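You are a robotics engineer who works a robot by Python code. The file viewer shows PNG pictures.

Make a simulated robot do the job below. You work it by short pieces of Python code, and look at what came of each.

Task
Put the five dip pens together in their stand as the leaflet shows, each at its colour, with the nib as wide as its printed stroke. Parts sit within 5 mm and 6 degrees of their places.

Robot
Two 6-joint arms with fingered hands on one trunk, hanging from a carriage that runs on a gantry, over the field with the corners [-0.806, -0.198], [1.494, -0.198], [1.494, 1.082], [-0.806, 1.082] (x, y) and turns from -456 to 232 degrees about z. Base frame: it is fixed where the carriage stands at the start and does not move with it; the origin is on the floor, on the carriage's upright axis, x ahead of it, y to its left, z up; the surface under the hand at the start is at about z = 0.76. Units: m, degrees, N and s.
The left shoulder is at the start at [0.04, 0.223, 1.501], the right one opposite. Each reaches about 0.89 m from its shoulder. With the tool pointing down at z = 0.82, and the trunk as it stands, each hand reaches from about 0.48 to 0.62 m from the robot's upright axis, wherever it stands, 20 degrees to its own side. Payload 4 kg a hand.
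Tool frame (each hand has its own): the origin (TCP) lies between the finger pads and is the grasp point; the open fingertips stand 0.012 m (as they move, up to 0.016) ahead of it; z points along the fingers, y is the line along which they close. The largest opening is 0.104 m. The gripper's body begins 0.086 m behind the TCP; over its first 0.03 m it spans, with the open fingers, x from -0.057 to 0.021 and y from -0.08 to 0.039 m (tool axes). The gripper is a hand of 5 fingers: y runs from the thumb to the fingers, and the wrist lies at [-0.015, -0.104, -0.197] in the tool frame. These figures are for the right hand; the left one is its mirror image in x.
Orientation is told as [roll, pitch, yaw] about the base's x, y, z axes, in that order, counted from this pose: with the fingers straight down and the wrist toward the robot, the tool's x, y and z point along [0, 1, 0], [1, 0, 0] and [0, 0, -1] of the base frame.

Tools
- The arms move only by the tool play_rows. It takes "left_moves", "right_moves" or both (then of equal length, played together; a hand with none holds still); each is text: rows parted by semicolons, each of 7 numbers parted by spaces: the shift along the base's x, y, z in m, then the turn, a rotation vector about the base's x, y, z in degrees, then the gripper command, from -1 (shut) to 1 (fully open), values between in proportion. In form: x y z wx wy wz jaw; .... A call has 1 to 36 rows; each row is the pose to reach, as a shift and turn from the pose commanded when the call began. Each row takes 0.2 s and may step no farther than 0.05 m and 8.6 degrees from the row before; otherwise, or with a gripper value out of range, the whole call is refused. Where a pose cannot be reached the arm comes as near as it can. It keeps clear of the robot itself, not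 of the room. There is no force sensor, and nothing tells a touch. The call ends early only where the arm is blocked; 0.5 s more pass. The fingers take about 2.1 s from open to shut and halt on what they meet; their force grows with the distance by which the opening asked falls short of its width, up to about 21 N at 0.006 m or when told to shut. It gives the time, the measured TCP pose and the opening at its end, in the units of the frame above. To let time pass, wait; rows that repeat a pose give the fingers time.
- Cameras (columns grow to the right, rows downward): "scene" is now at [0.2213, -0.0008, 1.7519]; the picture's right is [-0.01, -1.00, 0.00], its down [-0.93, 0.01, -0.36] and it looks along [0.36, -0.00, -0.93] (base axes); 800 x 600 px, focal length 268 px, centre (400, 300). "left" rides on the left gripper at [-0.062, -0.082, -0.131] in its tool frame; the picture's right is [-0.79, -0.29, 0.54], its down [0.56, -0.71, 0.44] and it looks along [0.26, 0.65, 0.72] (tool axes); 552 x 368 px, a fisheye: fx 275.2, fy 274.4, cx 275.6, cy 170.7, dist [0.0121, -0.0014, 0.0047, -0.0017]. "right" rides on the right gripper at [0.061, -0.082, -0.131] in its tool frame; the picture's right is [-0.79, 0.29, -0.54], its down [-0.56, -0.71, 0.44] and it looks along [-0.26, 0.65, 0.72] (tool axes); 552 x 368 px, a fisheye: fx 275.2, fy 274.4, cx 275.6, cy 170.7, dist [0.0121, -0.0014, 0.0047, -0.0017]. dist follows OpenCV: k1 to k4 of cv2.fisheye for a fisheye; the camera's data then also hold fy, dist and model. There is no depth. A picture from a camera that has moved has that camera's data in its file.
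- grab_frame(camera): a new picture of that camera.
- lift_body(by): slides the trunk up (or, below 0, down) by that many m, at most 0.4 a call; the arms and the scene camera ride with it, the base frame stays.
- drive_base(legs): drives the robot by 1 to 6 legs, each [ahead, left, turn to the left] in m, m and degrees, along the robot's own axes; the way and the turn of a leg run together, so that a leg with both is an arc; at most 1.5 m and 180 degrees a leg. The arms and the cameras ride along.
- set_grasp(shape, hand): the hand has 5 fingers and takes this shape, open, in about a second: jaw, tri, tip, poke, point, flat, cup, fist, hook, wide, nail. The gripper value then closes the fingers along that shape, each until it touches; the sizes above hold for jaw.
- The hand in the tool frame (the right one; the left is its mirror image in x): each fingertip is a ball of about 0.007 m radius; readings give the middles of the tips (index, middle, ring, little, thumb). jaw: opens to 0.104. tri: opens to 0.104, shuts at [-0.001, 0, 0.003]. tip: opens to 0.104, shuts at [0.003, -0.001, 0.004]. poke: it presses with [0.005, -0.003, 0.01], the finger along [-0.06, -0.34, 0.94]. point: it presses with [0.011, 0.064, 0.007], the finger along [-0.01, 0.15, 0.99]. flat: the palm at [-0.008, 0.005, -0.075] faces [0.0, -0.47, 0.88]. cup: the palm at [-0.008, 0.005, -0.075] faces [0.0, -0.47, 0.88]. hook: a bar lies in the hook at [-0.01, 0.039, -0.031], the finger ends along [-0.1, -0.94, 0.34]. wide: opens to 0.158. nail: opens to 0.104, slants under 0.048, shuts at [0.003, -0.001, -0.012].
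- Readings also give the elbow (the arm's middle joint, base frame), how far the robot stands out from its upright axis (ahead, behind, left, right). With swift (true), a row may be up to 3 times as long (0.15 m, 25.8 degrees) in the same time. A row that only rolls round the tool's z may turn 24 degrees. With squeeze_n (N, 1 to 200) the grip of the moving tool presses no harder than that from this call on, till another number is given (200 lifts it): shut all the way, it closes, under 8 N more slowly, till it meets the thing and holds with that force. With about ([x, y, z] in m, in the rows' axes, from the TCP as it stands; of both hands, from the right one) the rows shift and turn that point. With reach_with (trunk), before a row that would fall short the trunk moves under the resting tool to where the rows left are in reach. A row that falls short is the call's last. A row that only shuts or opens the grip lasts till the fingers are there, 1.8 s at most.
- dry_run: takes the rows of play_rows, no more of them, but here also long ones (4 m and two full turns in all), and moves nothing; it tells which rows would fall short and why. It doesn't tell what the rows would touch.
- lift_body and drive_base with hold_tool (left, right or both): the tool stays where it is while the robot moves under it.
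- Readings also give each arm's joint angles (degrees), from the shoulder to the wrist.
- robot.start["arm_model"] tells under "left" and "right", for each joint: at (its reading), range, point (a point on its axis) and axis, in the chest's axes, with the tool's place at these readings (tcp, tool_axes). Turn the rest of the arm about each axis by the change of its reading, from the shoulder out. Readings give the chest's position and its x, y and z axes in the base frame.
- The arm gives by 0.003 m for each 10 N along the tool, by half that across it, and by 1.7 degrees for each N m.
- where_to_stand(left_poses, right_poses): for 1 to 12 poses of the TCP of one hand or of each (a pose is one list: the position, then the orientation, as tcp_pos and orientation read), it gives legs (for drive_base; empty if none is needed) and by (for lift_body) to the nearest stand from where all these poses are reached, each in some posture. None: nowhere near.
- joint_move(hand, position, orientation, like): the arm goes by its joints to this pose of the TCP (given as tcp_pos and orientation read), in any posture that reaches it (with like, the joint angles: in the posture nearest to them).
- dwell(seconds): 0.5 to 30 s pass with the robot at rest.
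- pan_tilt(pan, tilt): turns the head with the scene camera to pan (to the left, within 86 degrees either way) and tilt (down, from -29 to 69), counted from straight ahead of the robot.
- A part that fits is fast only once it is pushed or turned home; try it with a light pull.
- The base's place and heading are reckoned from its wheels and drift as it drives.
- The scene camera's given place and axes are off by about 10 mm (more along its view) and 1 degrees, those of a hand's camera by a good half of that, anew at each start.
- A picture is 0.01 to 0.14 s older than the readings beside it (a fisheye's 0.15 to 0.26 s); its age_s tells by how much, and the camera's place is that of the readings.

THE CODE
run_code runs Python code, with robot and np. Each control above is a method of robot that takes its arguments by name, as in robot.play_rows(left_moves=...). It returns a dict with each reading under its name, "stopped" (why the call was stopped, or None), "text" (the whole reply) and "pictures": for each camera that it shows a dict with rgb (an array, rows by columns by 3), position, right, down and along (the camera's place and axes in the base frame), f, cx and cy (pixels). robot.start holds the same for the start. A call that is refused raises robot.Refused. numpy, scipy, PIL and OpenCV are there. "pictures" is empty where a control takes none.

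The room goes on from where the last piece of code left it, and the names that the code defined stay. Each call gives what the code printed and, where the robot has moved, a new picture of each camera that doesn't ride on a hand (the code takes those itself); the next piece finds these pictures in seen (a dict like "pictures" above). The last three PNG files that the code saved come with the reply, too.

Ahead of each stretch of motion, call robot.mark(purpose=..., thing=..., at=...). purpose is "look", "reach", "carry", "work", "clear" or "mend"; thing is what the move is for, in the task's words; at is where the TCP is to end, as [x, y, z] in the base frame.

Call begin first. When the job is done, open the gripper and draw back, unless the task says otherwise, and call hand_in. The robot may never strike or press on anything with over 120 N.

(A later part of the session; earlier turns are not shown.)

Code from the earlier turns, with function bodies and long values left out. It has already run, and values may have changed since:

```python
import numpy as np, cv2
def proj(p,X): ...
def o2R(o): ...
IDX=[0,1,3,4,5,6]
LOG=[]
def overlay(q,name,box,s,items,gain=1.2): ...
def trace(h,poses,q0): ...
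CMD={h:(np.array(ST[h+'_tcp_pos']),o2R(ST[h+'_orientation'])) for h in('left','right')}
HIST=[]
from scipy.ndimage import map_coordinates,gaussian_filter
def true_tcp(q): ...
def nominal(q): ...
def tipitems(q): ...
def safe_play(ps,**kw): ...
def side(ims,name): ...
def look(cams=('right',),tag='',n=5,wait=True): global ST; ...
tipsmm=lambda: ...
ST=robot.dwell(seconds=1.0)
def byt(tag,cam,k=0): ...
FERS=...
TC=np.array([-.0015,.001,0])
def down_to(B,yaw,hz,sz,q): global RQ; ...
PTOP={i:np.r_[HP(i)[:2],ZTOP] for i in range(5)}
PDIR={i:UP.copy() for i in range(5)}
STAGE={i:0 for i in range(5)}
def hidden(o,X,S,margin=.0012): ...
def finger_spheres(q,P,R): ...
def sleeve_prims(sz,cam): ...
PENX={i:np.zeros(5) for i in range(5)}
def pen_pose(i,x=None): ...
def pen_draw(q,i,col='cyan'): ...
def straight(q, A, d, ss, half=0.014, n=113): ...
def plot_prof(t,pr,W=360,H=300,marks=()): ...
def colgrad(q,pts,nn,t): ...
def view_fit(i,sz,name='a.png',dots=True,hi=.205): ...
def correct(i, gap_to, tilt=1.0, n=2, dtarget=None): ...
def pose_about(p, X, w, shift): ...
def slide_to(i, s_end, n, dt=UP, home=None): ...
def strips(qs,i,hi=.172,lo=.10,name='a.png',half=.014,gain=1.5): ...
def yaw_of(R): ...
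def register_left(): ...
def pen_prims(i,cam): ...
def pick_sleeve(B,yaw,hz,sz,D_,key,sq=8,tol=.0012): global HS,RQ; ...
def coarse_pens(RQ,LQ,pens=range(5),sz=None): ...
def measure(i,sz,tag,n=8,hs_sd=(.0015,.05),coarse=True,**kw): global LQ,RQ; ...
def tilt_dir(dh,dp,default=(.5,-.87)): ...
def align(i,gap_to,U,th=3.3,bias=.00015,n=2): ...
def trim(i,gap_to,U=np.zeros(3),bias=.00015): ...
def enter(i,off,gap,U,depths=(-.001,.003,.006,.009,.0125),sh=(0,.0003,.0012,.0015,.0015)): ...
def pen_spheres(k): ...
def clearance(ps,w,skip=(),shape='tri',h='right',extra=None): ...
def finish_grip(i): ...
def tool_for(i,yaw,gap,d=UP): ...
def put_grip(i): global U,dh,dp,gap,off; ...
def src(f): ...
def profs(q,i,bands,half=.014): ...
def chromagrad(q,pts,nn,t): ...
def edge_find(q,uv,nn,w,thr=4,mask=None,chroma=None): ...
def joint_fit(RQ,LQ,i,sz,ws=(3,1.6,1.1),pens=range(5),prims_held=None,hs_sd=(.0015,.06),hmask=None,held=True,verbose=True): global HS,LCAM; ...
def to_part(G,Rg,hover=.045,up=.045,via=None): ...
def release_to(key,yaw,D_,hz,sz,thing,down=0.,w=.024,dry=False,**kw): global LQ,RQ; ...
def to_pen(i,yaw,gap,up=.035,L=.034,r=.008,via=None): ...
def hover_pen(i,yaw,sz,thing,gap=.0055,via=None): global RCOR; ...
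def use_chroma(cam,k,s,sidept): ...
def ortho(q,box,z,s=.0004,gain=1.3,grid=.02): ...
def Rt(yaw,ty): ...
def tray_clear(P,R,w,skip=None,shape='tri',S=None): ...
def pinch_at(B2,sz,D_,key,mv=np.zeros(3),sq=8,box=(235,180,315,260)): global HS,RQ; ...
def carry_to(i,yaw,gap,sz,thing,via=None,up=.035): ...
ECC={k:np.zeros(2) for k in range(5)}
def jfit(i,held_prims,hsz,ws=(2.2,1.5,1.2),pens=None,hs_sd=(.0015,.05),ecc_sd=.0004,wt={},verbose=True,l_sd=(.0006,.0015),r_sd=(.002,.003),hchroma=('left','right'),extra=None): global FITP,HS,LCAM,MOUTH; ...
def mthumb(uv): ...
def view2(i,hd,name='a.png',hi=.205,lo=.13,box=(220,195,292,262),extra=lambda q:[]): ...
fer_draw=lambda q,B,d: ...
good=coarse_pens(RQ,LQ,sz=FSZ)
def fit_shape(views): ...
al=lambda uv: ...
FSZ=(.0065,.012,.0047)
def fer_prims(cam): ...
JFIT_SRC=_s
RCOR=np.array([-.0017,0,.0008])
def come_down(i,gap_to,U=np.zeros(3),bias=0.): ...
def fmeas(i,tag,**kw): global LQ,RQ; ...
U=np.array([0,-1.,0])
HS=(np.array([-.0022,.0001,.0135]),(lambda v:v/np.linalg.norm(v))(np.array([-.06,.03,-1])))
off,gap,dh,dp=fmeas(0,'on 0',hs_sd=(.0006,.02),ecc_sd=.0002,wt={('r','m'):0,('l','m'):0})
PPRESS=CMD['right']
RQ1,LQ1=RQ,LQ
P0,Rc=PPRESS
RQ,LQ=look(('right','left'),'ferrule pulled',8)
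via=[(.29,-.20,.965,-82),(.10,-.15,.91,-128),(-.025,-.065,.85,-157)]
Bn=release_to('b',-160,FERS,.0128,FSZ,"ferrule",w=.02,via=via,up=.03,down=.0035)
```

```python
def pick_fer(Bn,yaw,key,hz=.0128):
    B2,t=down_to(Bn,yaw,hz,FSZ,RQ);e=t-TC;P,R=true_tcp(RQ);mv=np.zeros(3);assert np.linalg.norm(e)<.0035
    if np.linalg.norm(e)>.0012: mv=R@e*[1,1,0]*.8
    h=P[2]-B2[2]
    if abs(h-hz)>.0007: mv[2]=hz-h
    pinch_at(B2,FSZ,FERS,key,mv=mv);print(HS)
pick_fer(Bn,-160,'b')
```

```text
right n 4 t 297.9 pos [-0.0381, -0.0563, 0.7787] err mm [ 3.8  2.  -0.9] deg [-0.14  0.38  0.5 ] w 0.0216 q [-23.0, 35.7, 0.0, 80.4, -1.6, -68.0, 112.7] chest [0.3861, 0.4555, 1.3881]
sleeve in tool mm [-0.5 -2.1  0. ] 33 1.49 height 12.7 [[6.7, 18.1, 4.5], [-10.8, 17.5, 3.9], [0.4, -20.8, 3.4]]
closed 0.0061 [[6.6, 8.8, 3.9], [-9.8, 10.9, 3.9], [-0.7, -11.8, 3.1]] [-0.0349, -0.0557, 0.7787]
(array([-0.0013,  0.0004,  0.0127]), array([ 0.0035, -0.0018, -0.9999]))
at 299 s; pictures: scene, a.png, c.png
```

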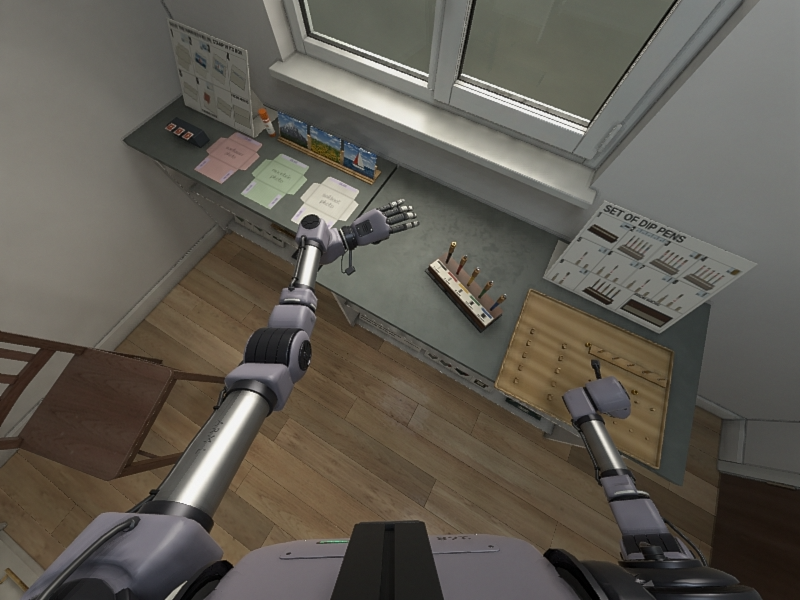

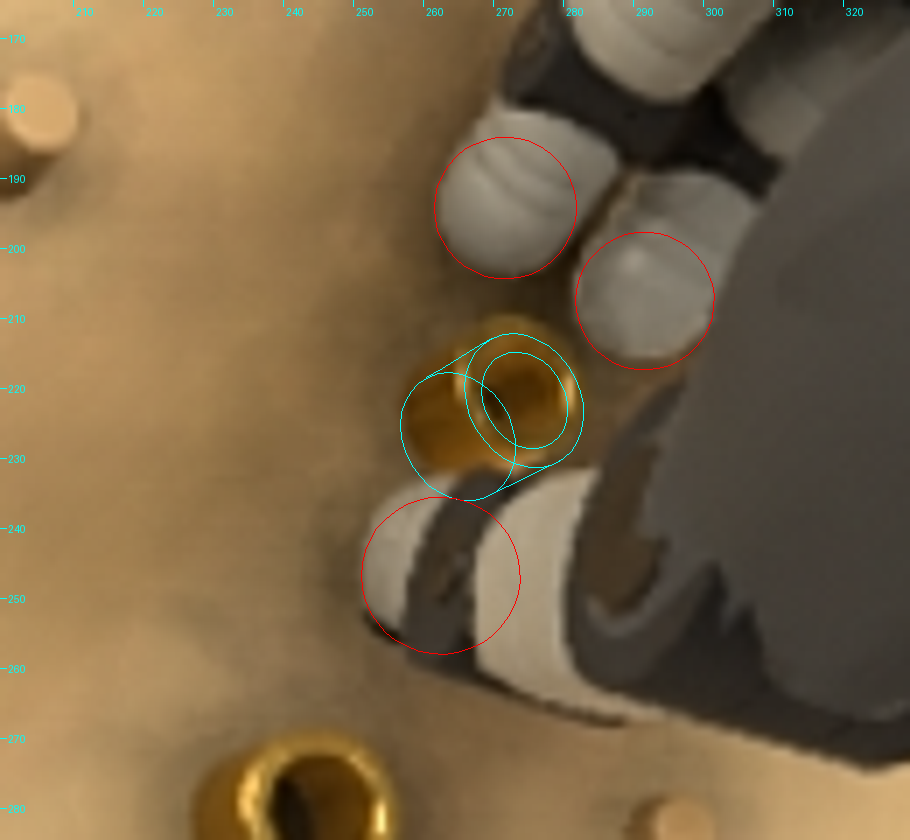

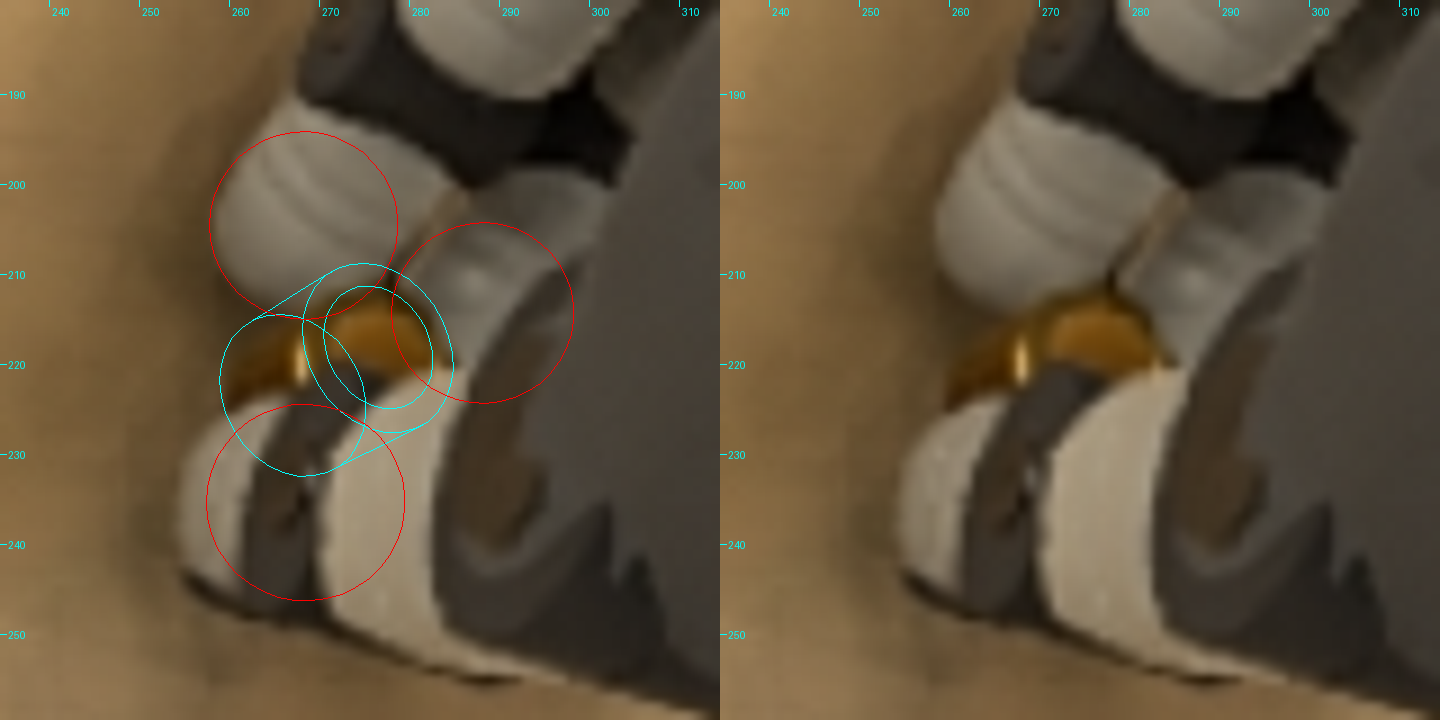

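```python
nrm=lambda v:np.array(v,float)/np.linalg.norm(v)
def fer_high(i,yaw,via=None):
    global RQ,LQ,RCOR,good,off,gap,dh,dp
    carry_to(i,yaw,.026,FSZ,"ferrule",via=via)
    RQ,LQ=look(('right','left'),'high %d'%i,10);RCOR=np.array([-.002,-.0007,.0003]);good=coarse_pens(RQ,LQ,sz=FSZ);print(good)
    for _ in range(2): ECC[i]=np.zeros(2);off,gap,dh,dp=jfit(i,fer_prims,FSZ,pens=good,hs_sd=(.001,.04))
    view2(i,fer_draw)
HS=(np.array([-.002,-.0007,.0133]),nrm([-.04,.03,-1]))
fer_high(1,-57,via=[(.05,-.115,.89,-140),(.28,-.19,.965,-90)])
```

```text
[261. 258. 235. 214. 196. 178. 165. 156. 151. 125.  98.  74.  48.  45.  35.  33.  38.  30.  25.]
n 19 pens 25.0 left hand 126 margin 14.0 sv 7.3 maxdq 9.0 end [ 28.  -5.  80.  -3. -71.  -1.]
right n 19 t 303.8 pos [0.5152, -0.2081, 0.9696] err mm [4.1 1.4 0.1] deg [-0.12 -0.45  0.1 ] w 0.0045 q [27.8, -4.7, 0.0, 80.5, -3.1, -71.2, -1.3] chest [0.3861, 0.4555, 1.3881]
[0, 1, 2, 3]
  offset mm [-1.46  0.82] gap 28.0 tilt part [-3.7 -3.6] pen [-0.2  0. ] | in hand [-2.3 -1.2 11.8] [-4.4  1.3] | cam [-1.9 -1.2 -0.8] ecc [0.2  0.19] top [0.05] n [('rg', 58), ('rm', 40), ('rh', 24), ('lg', 58), ('lm', 9), ('lh', 12)] res 0.75
  offset mm [-1.47  1.  ] gap 28.0 tilt part [-3.9 -4. ] pen [-0.2  0.1] | in hand [-2.2 -1.4 11.8] [-4.7  1.6] | cam [-1.7 -0.9 -0.8] ecc [0.21 0.19] top [0.05] n [('rg', 58), ('rm', 40), ('rh', 25), ('lg', 58), ('lm', 9), ('lh', 10)] res 0.73
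at 304 s; pictures: scene, a.png
```

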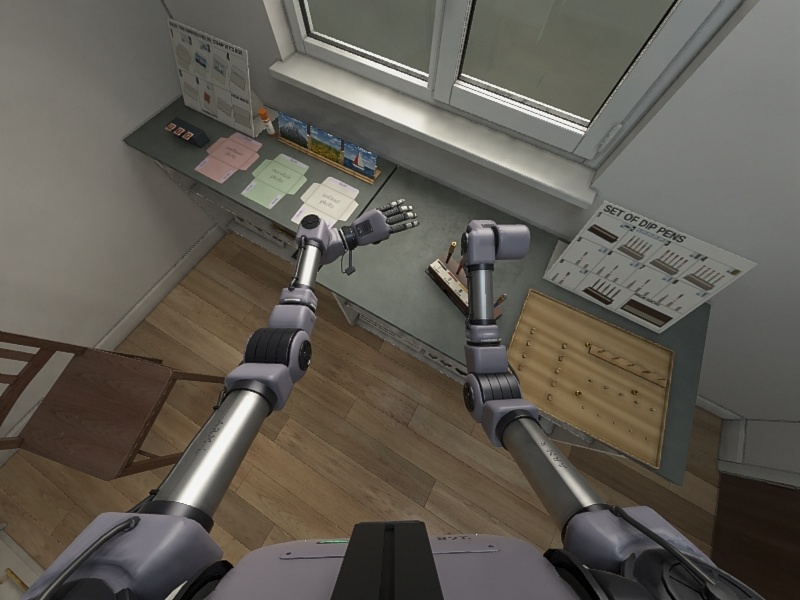

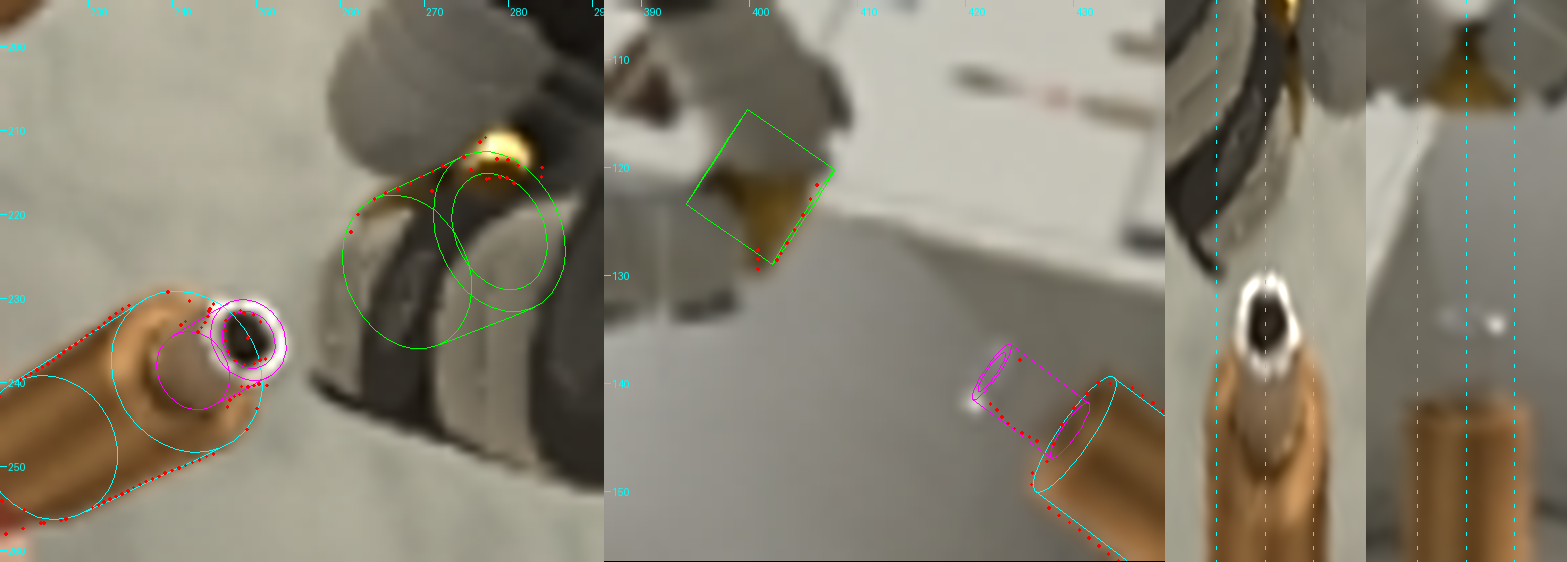

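```python
print(tipsmm(),ST['right_gripper_width'])
c=proj(LQ,PTOP[1]+[0,0,.033])[0].astype(int)
side([overlay(RQ,None,(250,195,300,245),14,tipitems(RQ),2.2),overlay(LQ,None,(c[0]-20,c[1]-20,c[0]+20,c[1]+20),17.5,[],2)],'a.png')
q=byt('high 0','right',0) if False else LOG[255]
side([overlay(q,None,(250,195,300,245),14,tipitems(q),2.2),overlay(RQ,None,(250,195,300,245),14,[],2.2)],'b.png')
```

```text
[[5.6, 8.2, 4.3], [-9.8, 10.9, 3.9], [0.0, -9.1, 2.4]] 0.0056
at 304 s; pictures: a.png, b.png
```

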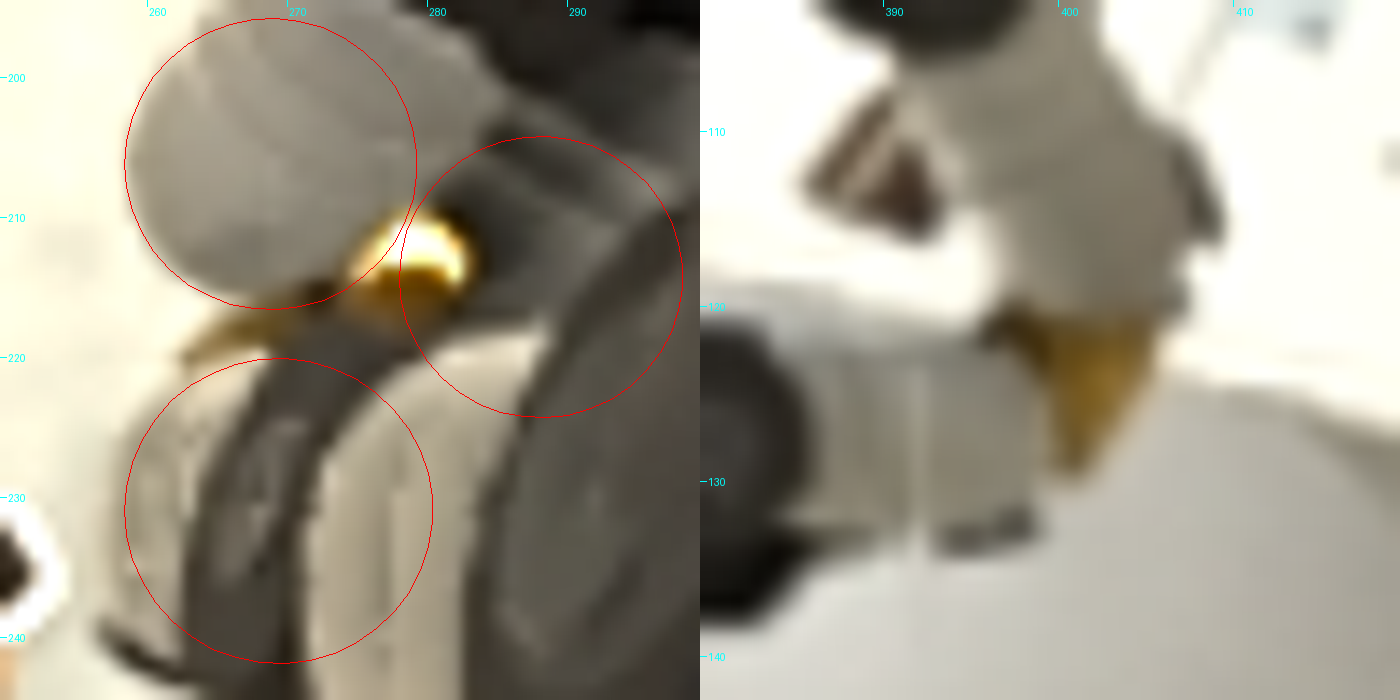

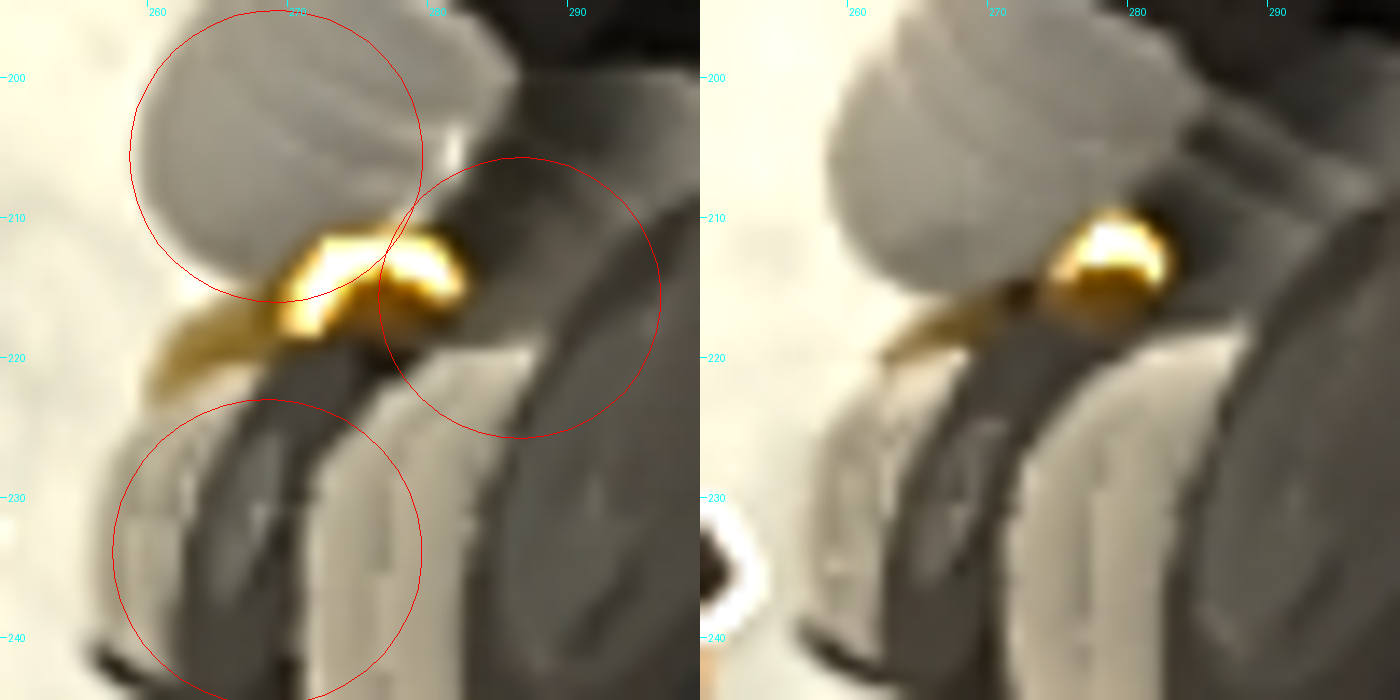

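```python
def occl(o,X,S,margin=.0003):
    D=X-o;L=np.linalg.norm(D,axis=1);D=D/L[:,None];V=S[:,:3]-o;t=D@V.T;dd2=np.maximum(0,(V**2).sum(1)[None]-t**2);r2=(S[:,3]+margin)**2
    return ((dd2<r2)&(t-np.sqrt(np.maximum(0,r2-dd2))<L[:,None])).any(1)
def brass(q,uv,thr=14):
    r=q['rgb'].astype(float);return map_coordinates(r[...,0]-r[...,2],[uv[:,1],uv[:,0]],order=1)>thr
def mthumb(uv):
    dy=(RQ['rd']['right_fingertips'][4][1]+.0108)*1000*1.2
    return uv[:,1]<np.interp(uv[:,0],[250,256,259,266,276,290],[245,231,223.5,220,218.5,216.5])-dy
JFIT_SRC=JFIT_SRC.replace("(hidden(c,X,FS,-.0008) if cam=='left' else np.zeros(len(X),bool))","(occl(c,X,FS,0) if cam=='left' else occl(c,X,FS[:20],-.0003))");exec(JFIT_SRC,globals())
HS=(np.array([-.0028,.0007,.0118]),nrm([-.09,.05,-1]));ECC[1]=np.zeros(2)
off,gap,dh,dp=jfit(1,fer_prims,FSZ,pens=good,ws=(1.5,1.2,1.2),hs_sd=(.001,.04));view2(1,fer_draw)
```

```text
offset mm [-1.17 -1.04] gap 27.5 tilt part [-4.  -7.9] pen [-0.1  0.1] | in hand [-3.1  0.6 12.5] [-7.   4.8] | cam [-1.7 -0.9 -0.5] ecc [0.18 0.23] top [0.07] n [('rg', 58), ('rm', 40), ('rh', 15), ('lg', 58), ('lm', 9), ('lh', 13)] res 0.73
at 304 s; pictures: a.png
```

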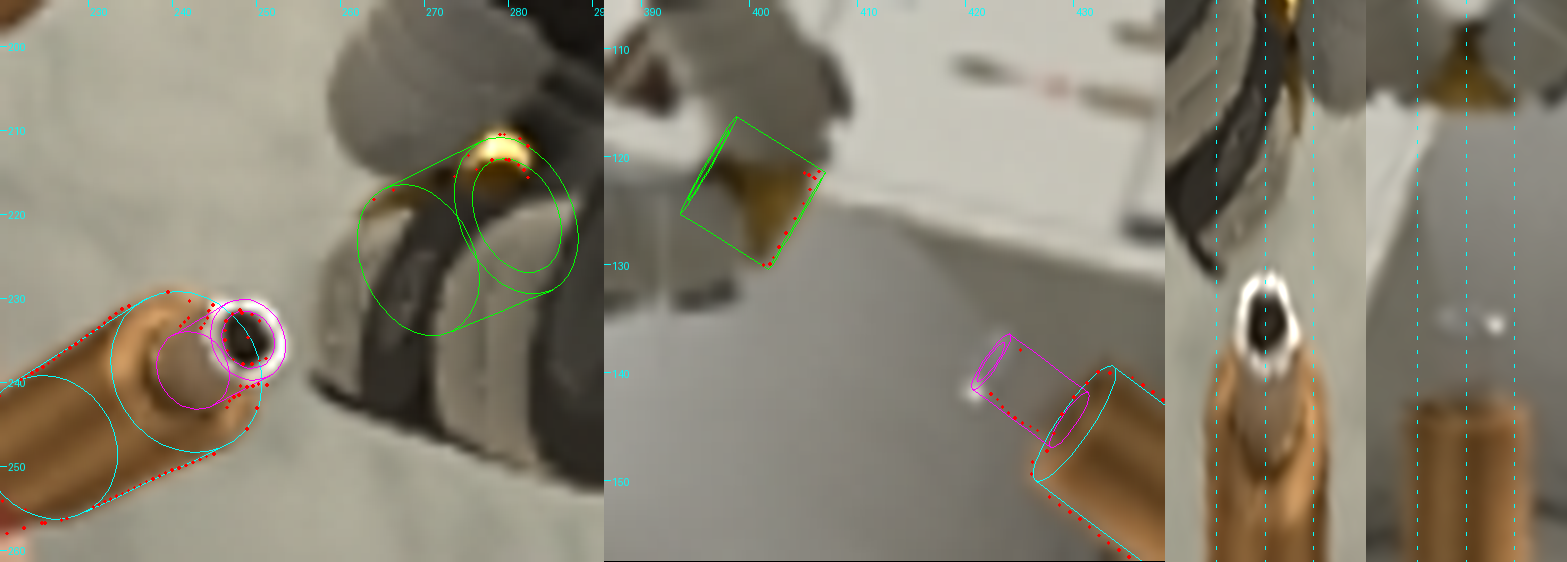

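```python
def come_down(i,gap_to,th=4.5):
    global U
    P,R=RQ['T'];B,d=P+R@HS[0],R@HS[1];rel=(d-PDIR[i])*[1,1,0];U=nrm(rel);w=np.cross(d,nrm(PDIR[i]+U*np.radians(th)))
    if abs(np.degrees(np.linalg.norm(rel))-th)<1: w*=0
    D=PTOP[i]+PDIR[i]*gap_to-B
    return [pose_about(RQ['cmd'],B,w*a,np.r_[D[:2]*a,D[2]*b]) for a,b in((.7,.45),(1,.85),(1,1))]
safe_play(come_down(1,.0028));off,gap,dh,dp=fmeas(1,'low 1',ws=(1.8,1.3,1.2))
```

```text
right n 3 t 305.3 pos [0.5188, -0.2059, 0.9442] err mm [ 6.1  1.8 -0.4] deg [-0.4  -0.23  0.25] w 0.006 q [25.4, -6.8, 0.0, 77.8, -9.0, -63.6, -1.6] chest [0.3861, 0.4555, 1.3881]
  offset mm [ 1.52 -0.33] gap 3.1 tilt part [-1.5 -3.7] pen [0.  0.2] | in hand [-3.   0.3 12.5] [-6.9  5. ] | cam [-1.1 -1.6  0.1] ecc [0.13 0.26] top [-0.] n [('rg', 44), ('rh', 13), ('lg', 58), ('lm', 14), ('lh', 8)] res 0.72
at 306 s; pictures: scene, a.png
```

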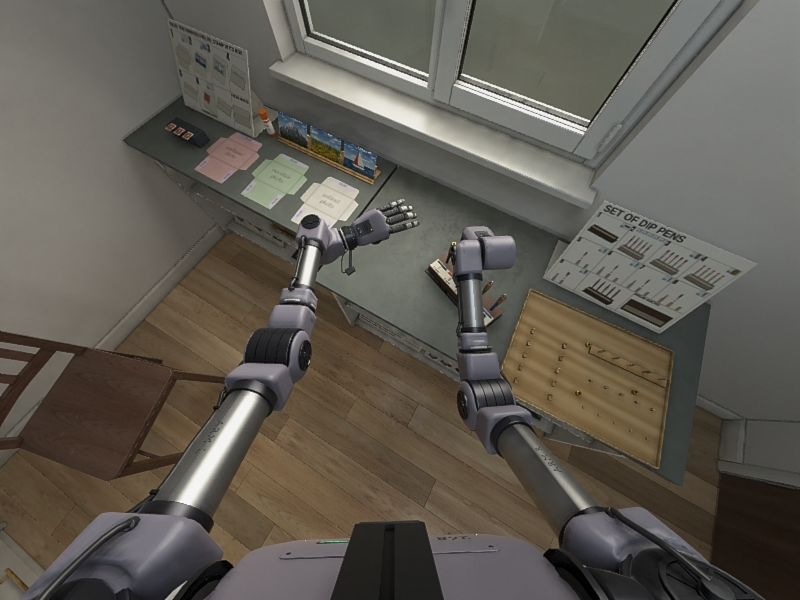

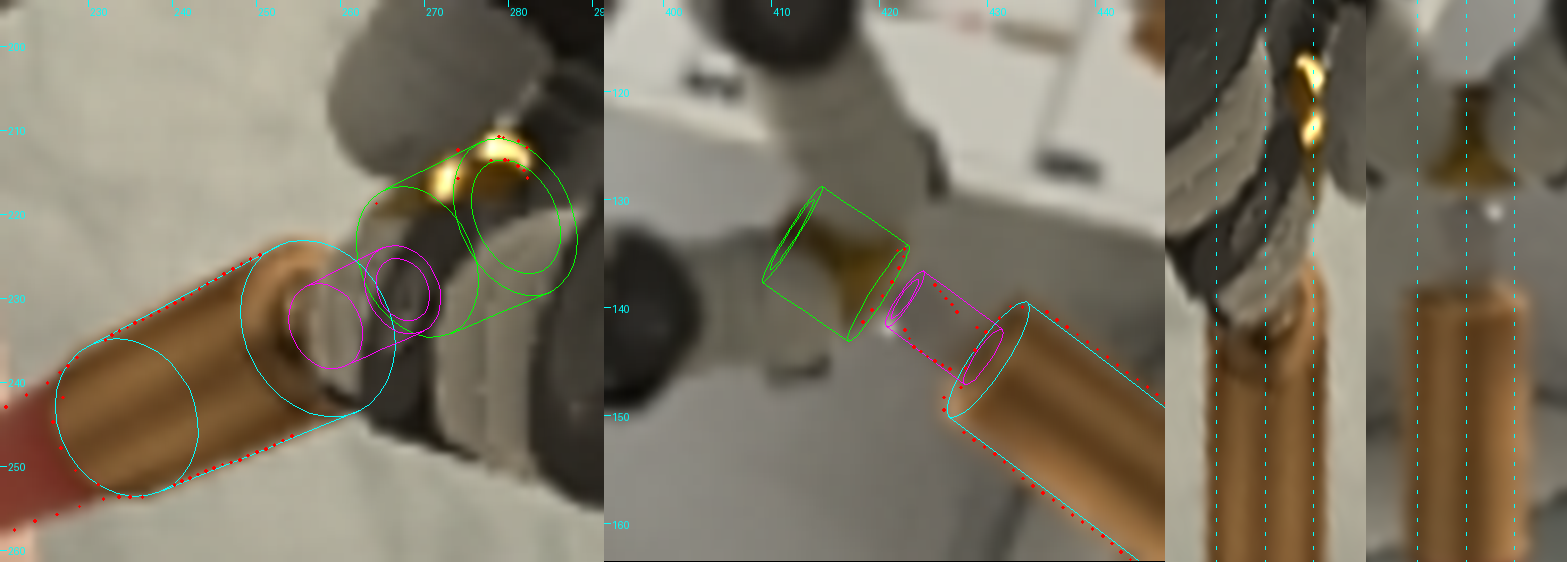

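```python
print(tipsmm(),ST['right_gripper_width'])
for k in range(-6,0): print(np.round(np.array(HIST[k][1]['right_fingertips'])[[0,1,4]]*1000,1).tolist(),HIST[k][1]['right_gripper_width'])
q=LOG[-4];print(q['tag'],q['cam'])
side([overlay(q,None,(250,195,300,245),14,[],2.),overlay(RQ,None,(250,195,300,245),14,tipitems(RQ),2.)],'a.png')
strips([RQ,LQ],1,hi=.19,lo=.135,name='b.png',gain=2);profs(LQ,1,[(.13,.145),(.154,.16),(.1655,.1675)]).save('c.png')
```

```text
[[6.2, 6.7, 4.6], [-9.5, 9.6, 4.7], [0.0, -9.1, 2.4]] 0.006
[[7.0, 17.2, 3.3], [-9.8, 17.1, 4.6], [0.7, -19.1, 3.3]] 0.0206
[[6.7, 18.1, 4.5], [-10.8, 17.5, 3.9], [0.4, -20.8, 3.4]] 0.0216
[[6.7, 18.1, 4.5], [-10.8, 17.5, 3.9], [0.4, -20.8, 3.4]] 0.0216
[[6.6, 8.8, 3.9], [-9.8, 10.9, 3.9], [-0.7, -11.8, 3.1]] 0.0061
[[5.6, 8.2, 4.3], [-9.8, 10.9, 3.9], [0.7, -10.0, 2.3]] 0.0045
[[6.2, 6.7, 4.6], [-9.5, 9.6, 4.7], [0.0, -9.1, 2.4]] 0.006
high 1 right
at 306 s; pictures: a.png, b.png, c.png
```

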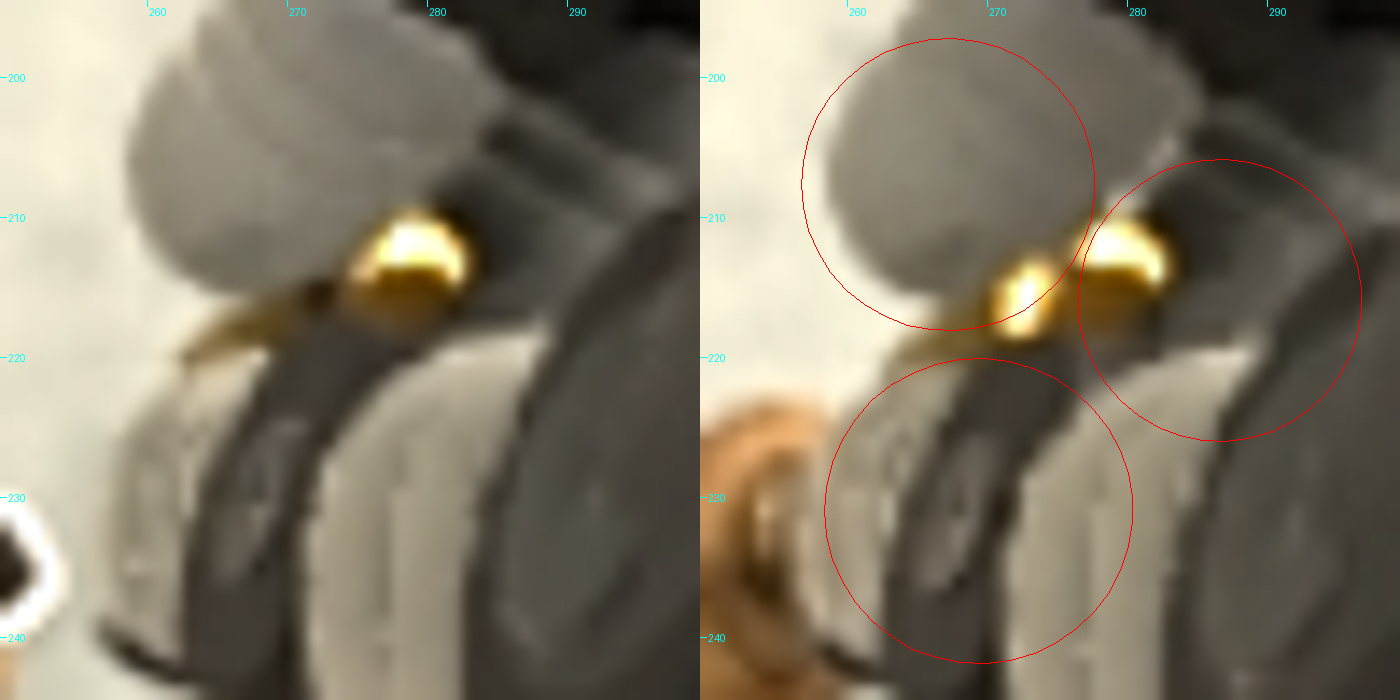

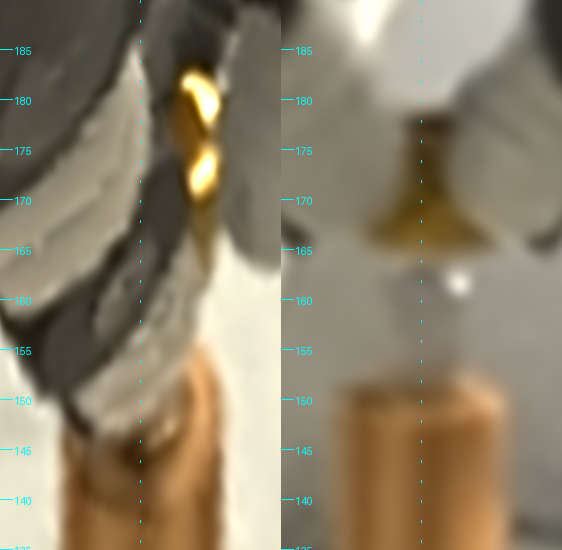

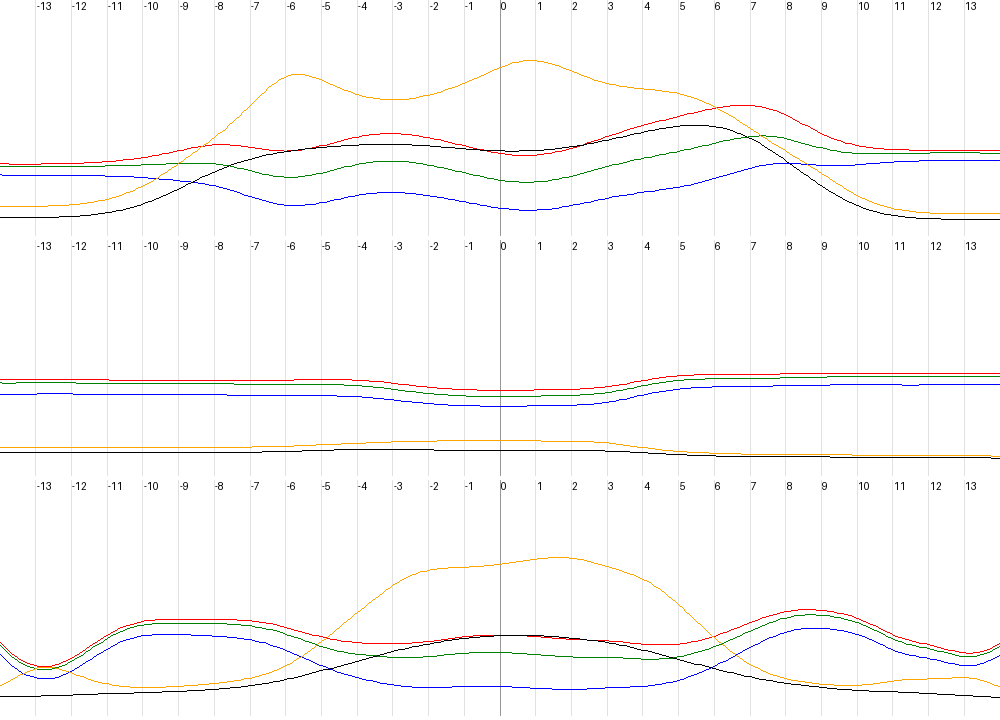

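```python
def fer_enter(i,corr,gap,depth=.0025):
    robot.mark(purpose="work",thing="ferrule",at=list(np.array(ST['right_tcp_pos'])-[0,0,gap+.012]))
    P0,Rc=CMD['right'];e0=np.array(ST['right_tcp_pos'])-P0;Pa=P0+np.r_[corr,0]
    safe_play([(Pa-[0,0,z],Rc) for z in(max(0,gap-.0018),gap+.0002,gap+depth)],quiet=True);e1=np.array(ST['right_tcp_pos'])-CMD['right'][0];print('lag',((e1-e0)*1000).round(1))
    return fmeas(i,'on %d'%i,hs_sd=(.0007,.02),ws=(1.8,1.3,1.2))
HS=(np.array([-.003,.0001,.0125]),nrm([-.085,.065,-1]))
off,gap,dh,dp=fer_enter(1,[-.0013,0],.003)
```

```text
lag [-0.4 -1.1  1.4]
  offset mm [-0.38 -1.31] gap 0.2 tilt part [-0.6 -0.7] pen [0.1 0.5] | in hand [-2.9  0.2 11.5] [-4.5  3.2] | cam [-1.  -1.1  0.4] ecc [0.11 0.27] top [-0.] n [('rg', 40), ('rh', 16), ('lg', 58), ('lm', 12), ('lh', 9)] res 0.67
at 307 s; pictures: scene, a.png
```

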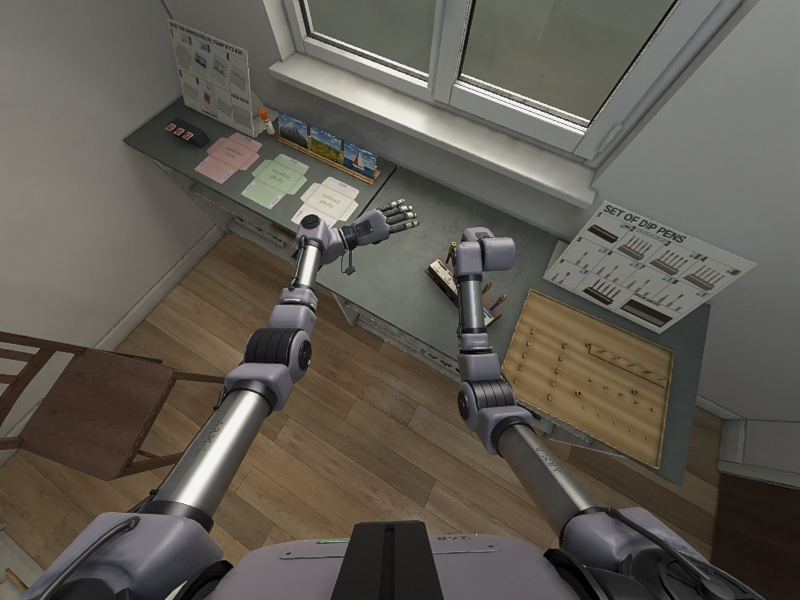

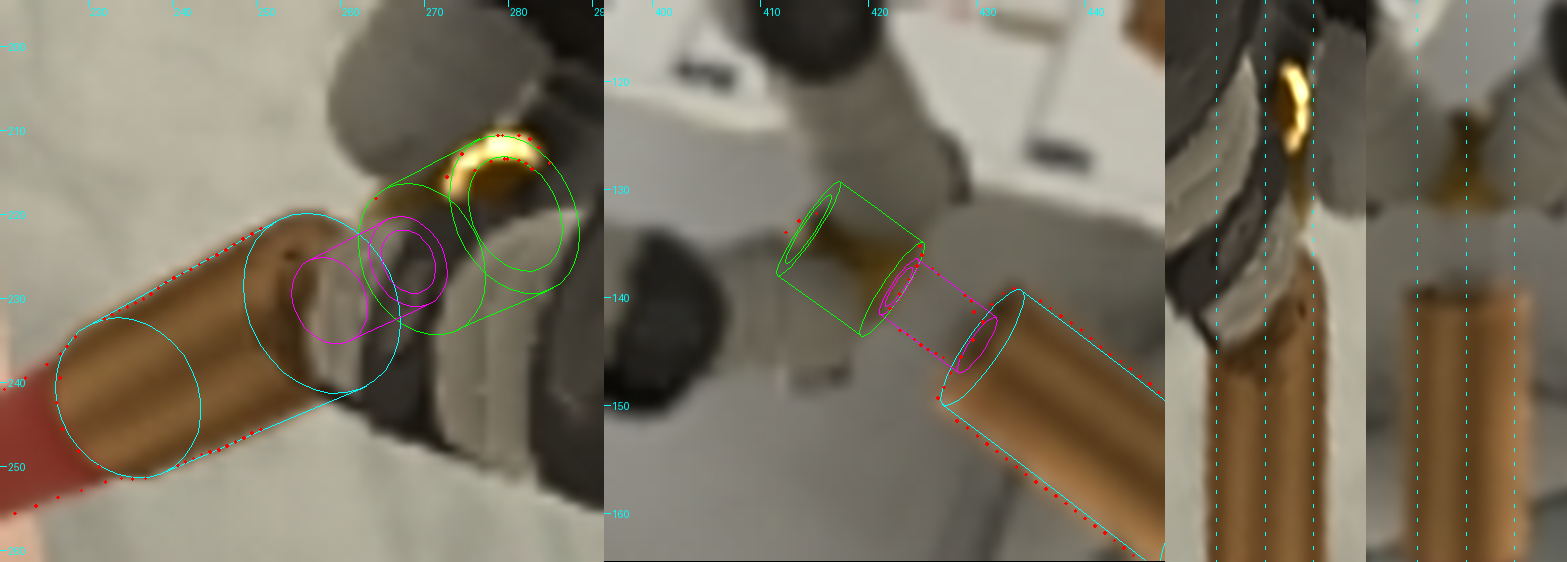

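```python
prev=None;rowsd=[]
for k in range(92,len(HIST)):
    c,r=HIST[k];P,R=c['right'];t=trace('right',[(P+[.005,.0009,-.0008],R)],r['right_joint angles'])[0,:6];tr=trace('right',[(np.array(r['right_tcp_pos']),o2R(r['right_orientation']))],r['right_joint angles'])[0,:6]
    ja=np.array(r['right_joint angles'])[IDX]
    if prev is not None and P[0]>.3: print(k,'dq',(t-prev).round(2),'| ik err',(tr-t).round(2),'| read-cmd',(ja-t).round(2))
    prev=t
np.set_printoptions(linewidth=200)
```

```text
93 dq [ 0.44 -0.58 -0.18 -0.24 -1.4   0.01] | ik err [-0.52  0.29  0.5   0.6   0.48  0.03] | read-cmd [-0.45  0.91  0.52  0.99  0.46  0.33]
94 dq [-0.01 -0.22 -0.37 -0.21  0.38 -0.06] | ik err [-0.18  0.17  0.2   0.49  0.44 -0.02] | read-cmd [-0.44  0.83  0.49  1.    0.48  0.3 ]
95 dq [-0.43 -0.09 -2.24 -0.06  2.66 -0.16] | ik err [-0.31  0.19  0.37  0.51  0.4  -0.03] | read-cmd [-0.31  0.83  0.33  0.96  0.42  0.26]
96 dq [-3.09 -1.84 -3.01 -4.12  8.75 -1.01] | ik err [-0.48  0.05  0.2   0.2   0.66 -0.27] | read-cmd [-0.32  0.77  0.24  0.58  0.48  0.07]
97 dq [ 0.  0.  0.  0. -0. -0.] | ik err [-0.47  0.07  0.19  0.22  0.66 -0.27] | read-cmd [-0.32  0.77  0.24  0.68  0.48  0.07]
101 dq [ 30.   -36.05  19.94   4.19 -19.14 -87.73] | ik err [-0.07  0.12  0.06  0.35  0.23 -0.14] | read-cmd [-0.26  0.75  0.38  0.75  0.29  0.17]
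102 dq [-0.26  0.17 -0.38  0.18  0.64 -0.01] | ik err [-0.2   0.24  0.39  0.41  0.13 -0.03] | read-cmd [-0.3   0.77  0.36  0.78  0.25  0.18]
103 dq [-0.2   0.08 -2.6   0.11  2.8  -0.09] | ik err [-0.04  0.11  0.11  0.3   0.25 -0.06] | read-cmd [-0.2   0.7   0.36  0.77  0.25  0.17]
104 dq [-0.67  0.15 -5.61  0.18  7.44 -0.33] | ik err [ 0.09  0.14  0.39  0.41 -0.33 -0.04] | read-cmd [-0.13  0.75  0.37  0.99 -0.09  0.1 ]
105 dq [ 0. -0. -0. -0. -0.  0.] | ik err [ 0.09  0.14  0.43  0.41 -0.37 -0.04] | read-cmd [-0.13  0.75  0.47  0.99 -0.09  0.1 ]
109 dq [ 10.82 -36.36  40.83  -2.9  -38.15 -56.2 ] | ik err [-0.21  0.12  0.09  0.16  0.61 -0.34] | read-cmd [-0.27  0.69  0.28  0.67  0.41 -0.32]
110 dq [-0.68 -0.21  0.28 -0.21  0.4  -0.01] | ik err [-0.3   0.13  0.18  0.17  0.61 -0.34] | read-cmd [-0.39  0.6   0.5   0.58  0.41 -0.2 ]
111 dq [-0.36  0.06  0.7   0.06 -0.34 -0.02] | ik err [-0.24  0.09  0.19  0.21  0.53 -0.29] | read-cmd [-0.33  0.65  0.5   0.63  0.35 -0.18]
112 dq [-0.09  0.12 -2.66  0.16  2.74 -0.14] | ik err [ 0.   -0.13  0.76 -0.13  0.14 -0.29] | read-cmd [-0.15  0.43  0.86  0.37  0.11 -0.14]
113 dq [ 0.26 -0.05  1.26 -0.08 -1.51  0.09] | ik err [-0.35 -0.25  0.37 -0.24  0.57 -0.4 ] | read-cmd [-0.4   0.49  0.5   0.45  0.42 -0.13]
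114 dq [-1.34 -0.55  1.34 -1.59  1.45 -0.48] | ik err [ 0.1  -0.03 -0.14  0.17  0.11 -0.05] | read-cmd [ 0.04  0.54  0.16  0.63 -0.03 -0.05]
115 dq [-0.19  0.1  -0.71  0.11  0.9  -0.05] | ik err [-0.29 -0.07  0.32  0.18  0.44 -0.23] | read-cmd [-0.46  0.54  0.67  0.72  0.37 -0.11]
116 dq [-0.52 -0.08 -1.23 -0.07  1.75 -0.04] | ik err [-0.03 -0.02  0.58  0.28  0.22 -0.23] | read-cmd [-0.24  0.62  0.9   0.69  0.02 -0.17]
117 dq [-1.43 -0.11  1.48 -0.12  2.14 -0.3 ] | ik err [-0.17  0.26  0.56  0.63 -0.08 -0.25] | read-cmd [-0.31  0.73  0.72  0.91 -0.12 -0.17]
118 dq [ 2.7   1.41 -8.6   3.37  2.27  0.32] | ik err [-0.55  0.3   0.97  0.85 -0.03 -0.35] | read-cmd [-0.51  0.72  1.02  1.04  0.01 -0.19]
119 dq [0. 0. 0. 0. 0. 0.] | ik err [-0.59  0.3   1.04  0.85 -0.05 -0.35] | read-cmd [-0.51  0.72  1.02  1.04  0.01 -0.19]
123 dq [  58.39  -51.01   21.18   -5.55  -30.63 -133.54] | ik err [ 0.25  0.02 -0.47  0.17  0.15 -0.4 ] | read-cmd [ 0.23  0.44 -0.18  0.45 -0.13 -0.39]
124 dq [-0.78 -0.23  0.91 -0.26 -0.1   0.14] | ik err [ 0.27 -0.03 -0.52  0.13  0.31 -0.3 ] | read-cmd [-0.09  0.47  0.31  0.41 -0.23 -0.22]
125 dq [ 0.17  0.03 -1.24  0.15  1.01 -0.37] | ik err [-0.04 -0.1   0.03 -0.03  0.01 -0.18] | read-cmd [ 0.04  0.44  0.04  0.46 -0.14 -0.26]
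126 dq [ 0.31  0.04 -2.57  0.32  2.14 -0.79] | ik err [-0.16 -0.19  0.1  -0.12  0.07 -0.14] | read-cmd [ 0.03  0.5  -0.09  0.44 -0.08 -0.27]
127 dq [-3.12  0.44 -0.55  1.93  6.23 -2.92] | ik err [-0.17  0.12  0.44  0.54 -0.19 -0.21] | read-cmd [-0.35  0.57  0.76  1.01 -0.4  -0.25]
128 dq [-0. -0.  0.  0. -0. -0.] | ik err [-0.17  0.12  0.48  0.53 -0.23 -0.2 ] | read-cmd [-0.35  0.57  0.86  0.91 -0.5  -0.25]
132 dq [ 36.17 -39.73   4.35 -17.04 -34.93 -39.92] | ik err [-0.14  0.05  0.4   0.17  0.18 -0.31] | read-cmd [-0.29  0.72  0.96  0.7  -0.22 -0.44]
133 dq [-0.6  -0.26 -3.64 -0.3   4.23  0.09] | ik err [-0.17  0.06  0.27  0.21  0.34 -0.2 ] | read-cmd [-0.3   0.58  0.79  0.6  -0.14 -0.34]
134 dq [-0.16  0.09  0.3   0.1  -0.14 -0.07] | ik err [-0.42 -0.01  0.86  0.03  0.   -0.21] | read-cmd [-0.54  0.39  1.3   0.5  -0.3  -0.37]
135 dq [ 0.26  0.11 -1.17  0.13  0.92 -0.03] | ik err [-0.01 -0.01  0.21  0.2   0.23 -0.26] | read-cmd [-0.29  0.38  0.77  0.47 -0.02 -0.34]
136 dq [ 0.21  0.27 -1.98  0.31  1.77 -0.14] | ik err [-0.61 -0.13  1.47  0.05 -0.45 -0.25] | read-cmd [-0.61  0.41  1.45  0.46 -0.39 -0.29]
137 dq [-3.91 -1.63  3.59 -5.28  4.62 -0.09] | ik err [-0.26 -0.11  1.07  0.03 -0.11 -0.36] | read-cmd [-0.39  0.34  1.36  0.54 -0.32 -0.4 ]
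138 dq [-0.07 -0.05  1.81  0.05 -1.73 -0.17] | ik err [-0.58  0.1   0.59  0.48  0.47 -0.54] | read-cmd [-0.52  0.39  0.85  0.6   0.12 -0.33]
139 dq [-0.01  0.04 -0.62  0.01  0.64  0.04] | ik err [-0.48 -0.02  0.51  0.33  0.43 -0.46] | read-cmd [-0.4   0.44  0.67  0.58  0.18 -0.37]
143 dq [  50.16  -40.4    -0.79   -2.32   -2.08 -113.42] | ik err [-0.34  0.2   0.69  0.55  0.   -0.1 ] | read-cmd [-0.37  0.73  0.94  0.95 -0.26 -0.08]
144 dq [-2.47 -1.78 -2.42 -5.29  7.2  -0.3 ] | ik err [-0.31 -0.15  0.41  0.    0.37 -0.27] | read-cmd [-0.3   0.41  0.66  0.34  0.14 -0.08]
145 dq [-0.26  0.19 -0.59  0.15  0.86  0.07] | ik err [-0.33 -0.06  0.61  0.04  0.38 -0.21] | read-cmd [-0.34  0.42  0.86  0.49  0.18 -0.15]
at 307 s; pictures: none, as the robot has not moved
```

```python
def sim_hook(th,slope,c0,E,ri=4.7,rp=3.85,ro=6.5):
    # ring low lip at -x; its middle passes x=c0 when level with the socket top; E: errors (x,y,z)
    a=np.linspace(0,2*np.pi,72,endpoint=False);rr=np.array([ri,(ri+ro)/2,ro]);px=(rr[:,None]*np.cos(a)).ravel();py=(rr[:,None]*np.sin(a)).ravel();pz=px*np.sin(np.radians(th));px=px*np.cos(np.radians(th))
    pen=np.zeros((len(E),2));ok=np.ones(len(E),bool);zs=np.arange(3,-2.5,-.06);prevz=None
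    for z in zs:
        cx=c0-(z-E[:,2])*slope+E[:,0];Z=z+pz
        for it in range(2):
            dx=cx[:,None]+px-pen[:,:1];dy=E[:,1:2]+py-pen[:,1:];d=np.hypot(dx,dy);pe=rp-d
            if prevz is not None and it==0: ok&=~((pe>.06+slope*.06)&(Z<0)&(prevz>=0)).any(1)
            pe=np.where(Z<0,pe,-9);j=pe.argmax(1);ar=np.arange(len(E));m=np.maximum(0,pe[ar,j]);pen-=np.c_[dx[ar,j],dy[ar,j]]/d[ar,j][:,None]*m[:,None]
        prevz=Z
    return ok.mean()
E_=np.random.default_rng(0).normal(size=(300,3))*[.7,.55,.55]
for th in(4,8,12,16):
    for sl in(0,.7,1.5,3):
        r=[(sim_hook(th,sl,c,E_),c) for c in(np.arange(-.5,1.3,.45)*(1+sl*th/16))];print(th,sl,np.round(max(r),2),end=' | ')
    print()
```

```text
4 0 [ 0.68 -0.05] | 4 0.7 [ 0.77 -0.06] | 4 1.5 [ 0.78 -0.07] | 4 3 [ 0.72 -0.09] | 
8 0 [ 0.69 -0.05] | 8 0.7 [ 0.85 -0.07] | 8 1.5 [ 0.88 -0.09] | 8 3 [ 0.89 -0.12] | 
12 0 [ 0.69 -0.05] | 12 0.7 [ 0.9  -0.08] | 12 1.5 [ 0.95 -0.11] | 12 3 [ 0.96 -0.16] | 
16 0 [ 0.68 -0.05] | 16 0.7 [ 0.94 -0.08] | 16 1.5 [ 0.98 -0.12] | 16 3 [ 0.98 -0.2 ] |
at 307 s; pictures: none, as the robot has not moved
```

```python
def hook_pose(i,U,th,u,g,fr):
    P,R=RQ['T'];B,d=P+R@HS[0],R@HS[1];w=np.cross(d,nrm(PDIR[i]+U*np.tan(np.radians(th))));D=PTOP[i]+PDIR[i]*g+U*u-B
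    return [pose_about(RQ['cmd'],B,w*a,np.r_[D[:2]*a,D[2]*b]) for a,b in fr]
U=nrm([-.3,-.95,0]);PTOP[1]=PTOP[1]-[0,.0005,0]
robot.mark(purpose="mend",thing="ferrule",at=list(np.array(ST['right_tcp_pos'])+[0,0,.002]))
ps=[(P+[0,0,.0016],R) for P,R in hook_pose(1,U,10,.003,.0024,((0,1),(.5,1),(1,1)))]
safe_play(ps);off,gap,dh,dp=fmeas(1,'low 1',ws=(1.8,1.3,1.2),hs_sd=(.0007,.02))
```

```text
right n 3 t 308.2 pos [0.515, -0.2092, 0.9421] err mm [ 4.5  2.1 -1.1] deg [-0.02 -0.26  0.  ] w 0.0062 q [29.5, -3.2, 0.0, 74.1, 0.6, -70.2, -0.5] chest [0.3861, 0.4555, 1.3881]
  offset mm [-6.06 -5.43] gap -0.3 tilt part [-1.6 -7.2] pen [2.9 2.8] | in hand [-3.1  0.2 11.9] [-2.   2.2] | cam [-0.6 -0.6 -0.3] ecc [0.13 0.28] top [-0.] n [('rg', 20), ('rm', 2), ('rh', 14), ('lg', 57), ('lm', 13), ('lh', 14)] res 0.7
at 309 s; pictures: scene, a.png
```

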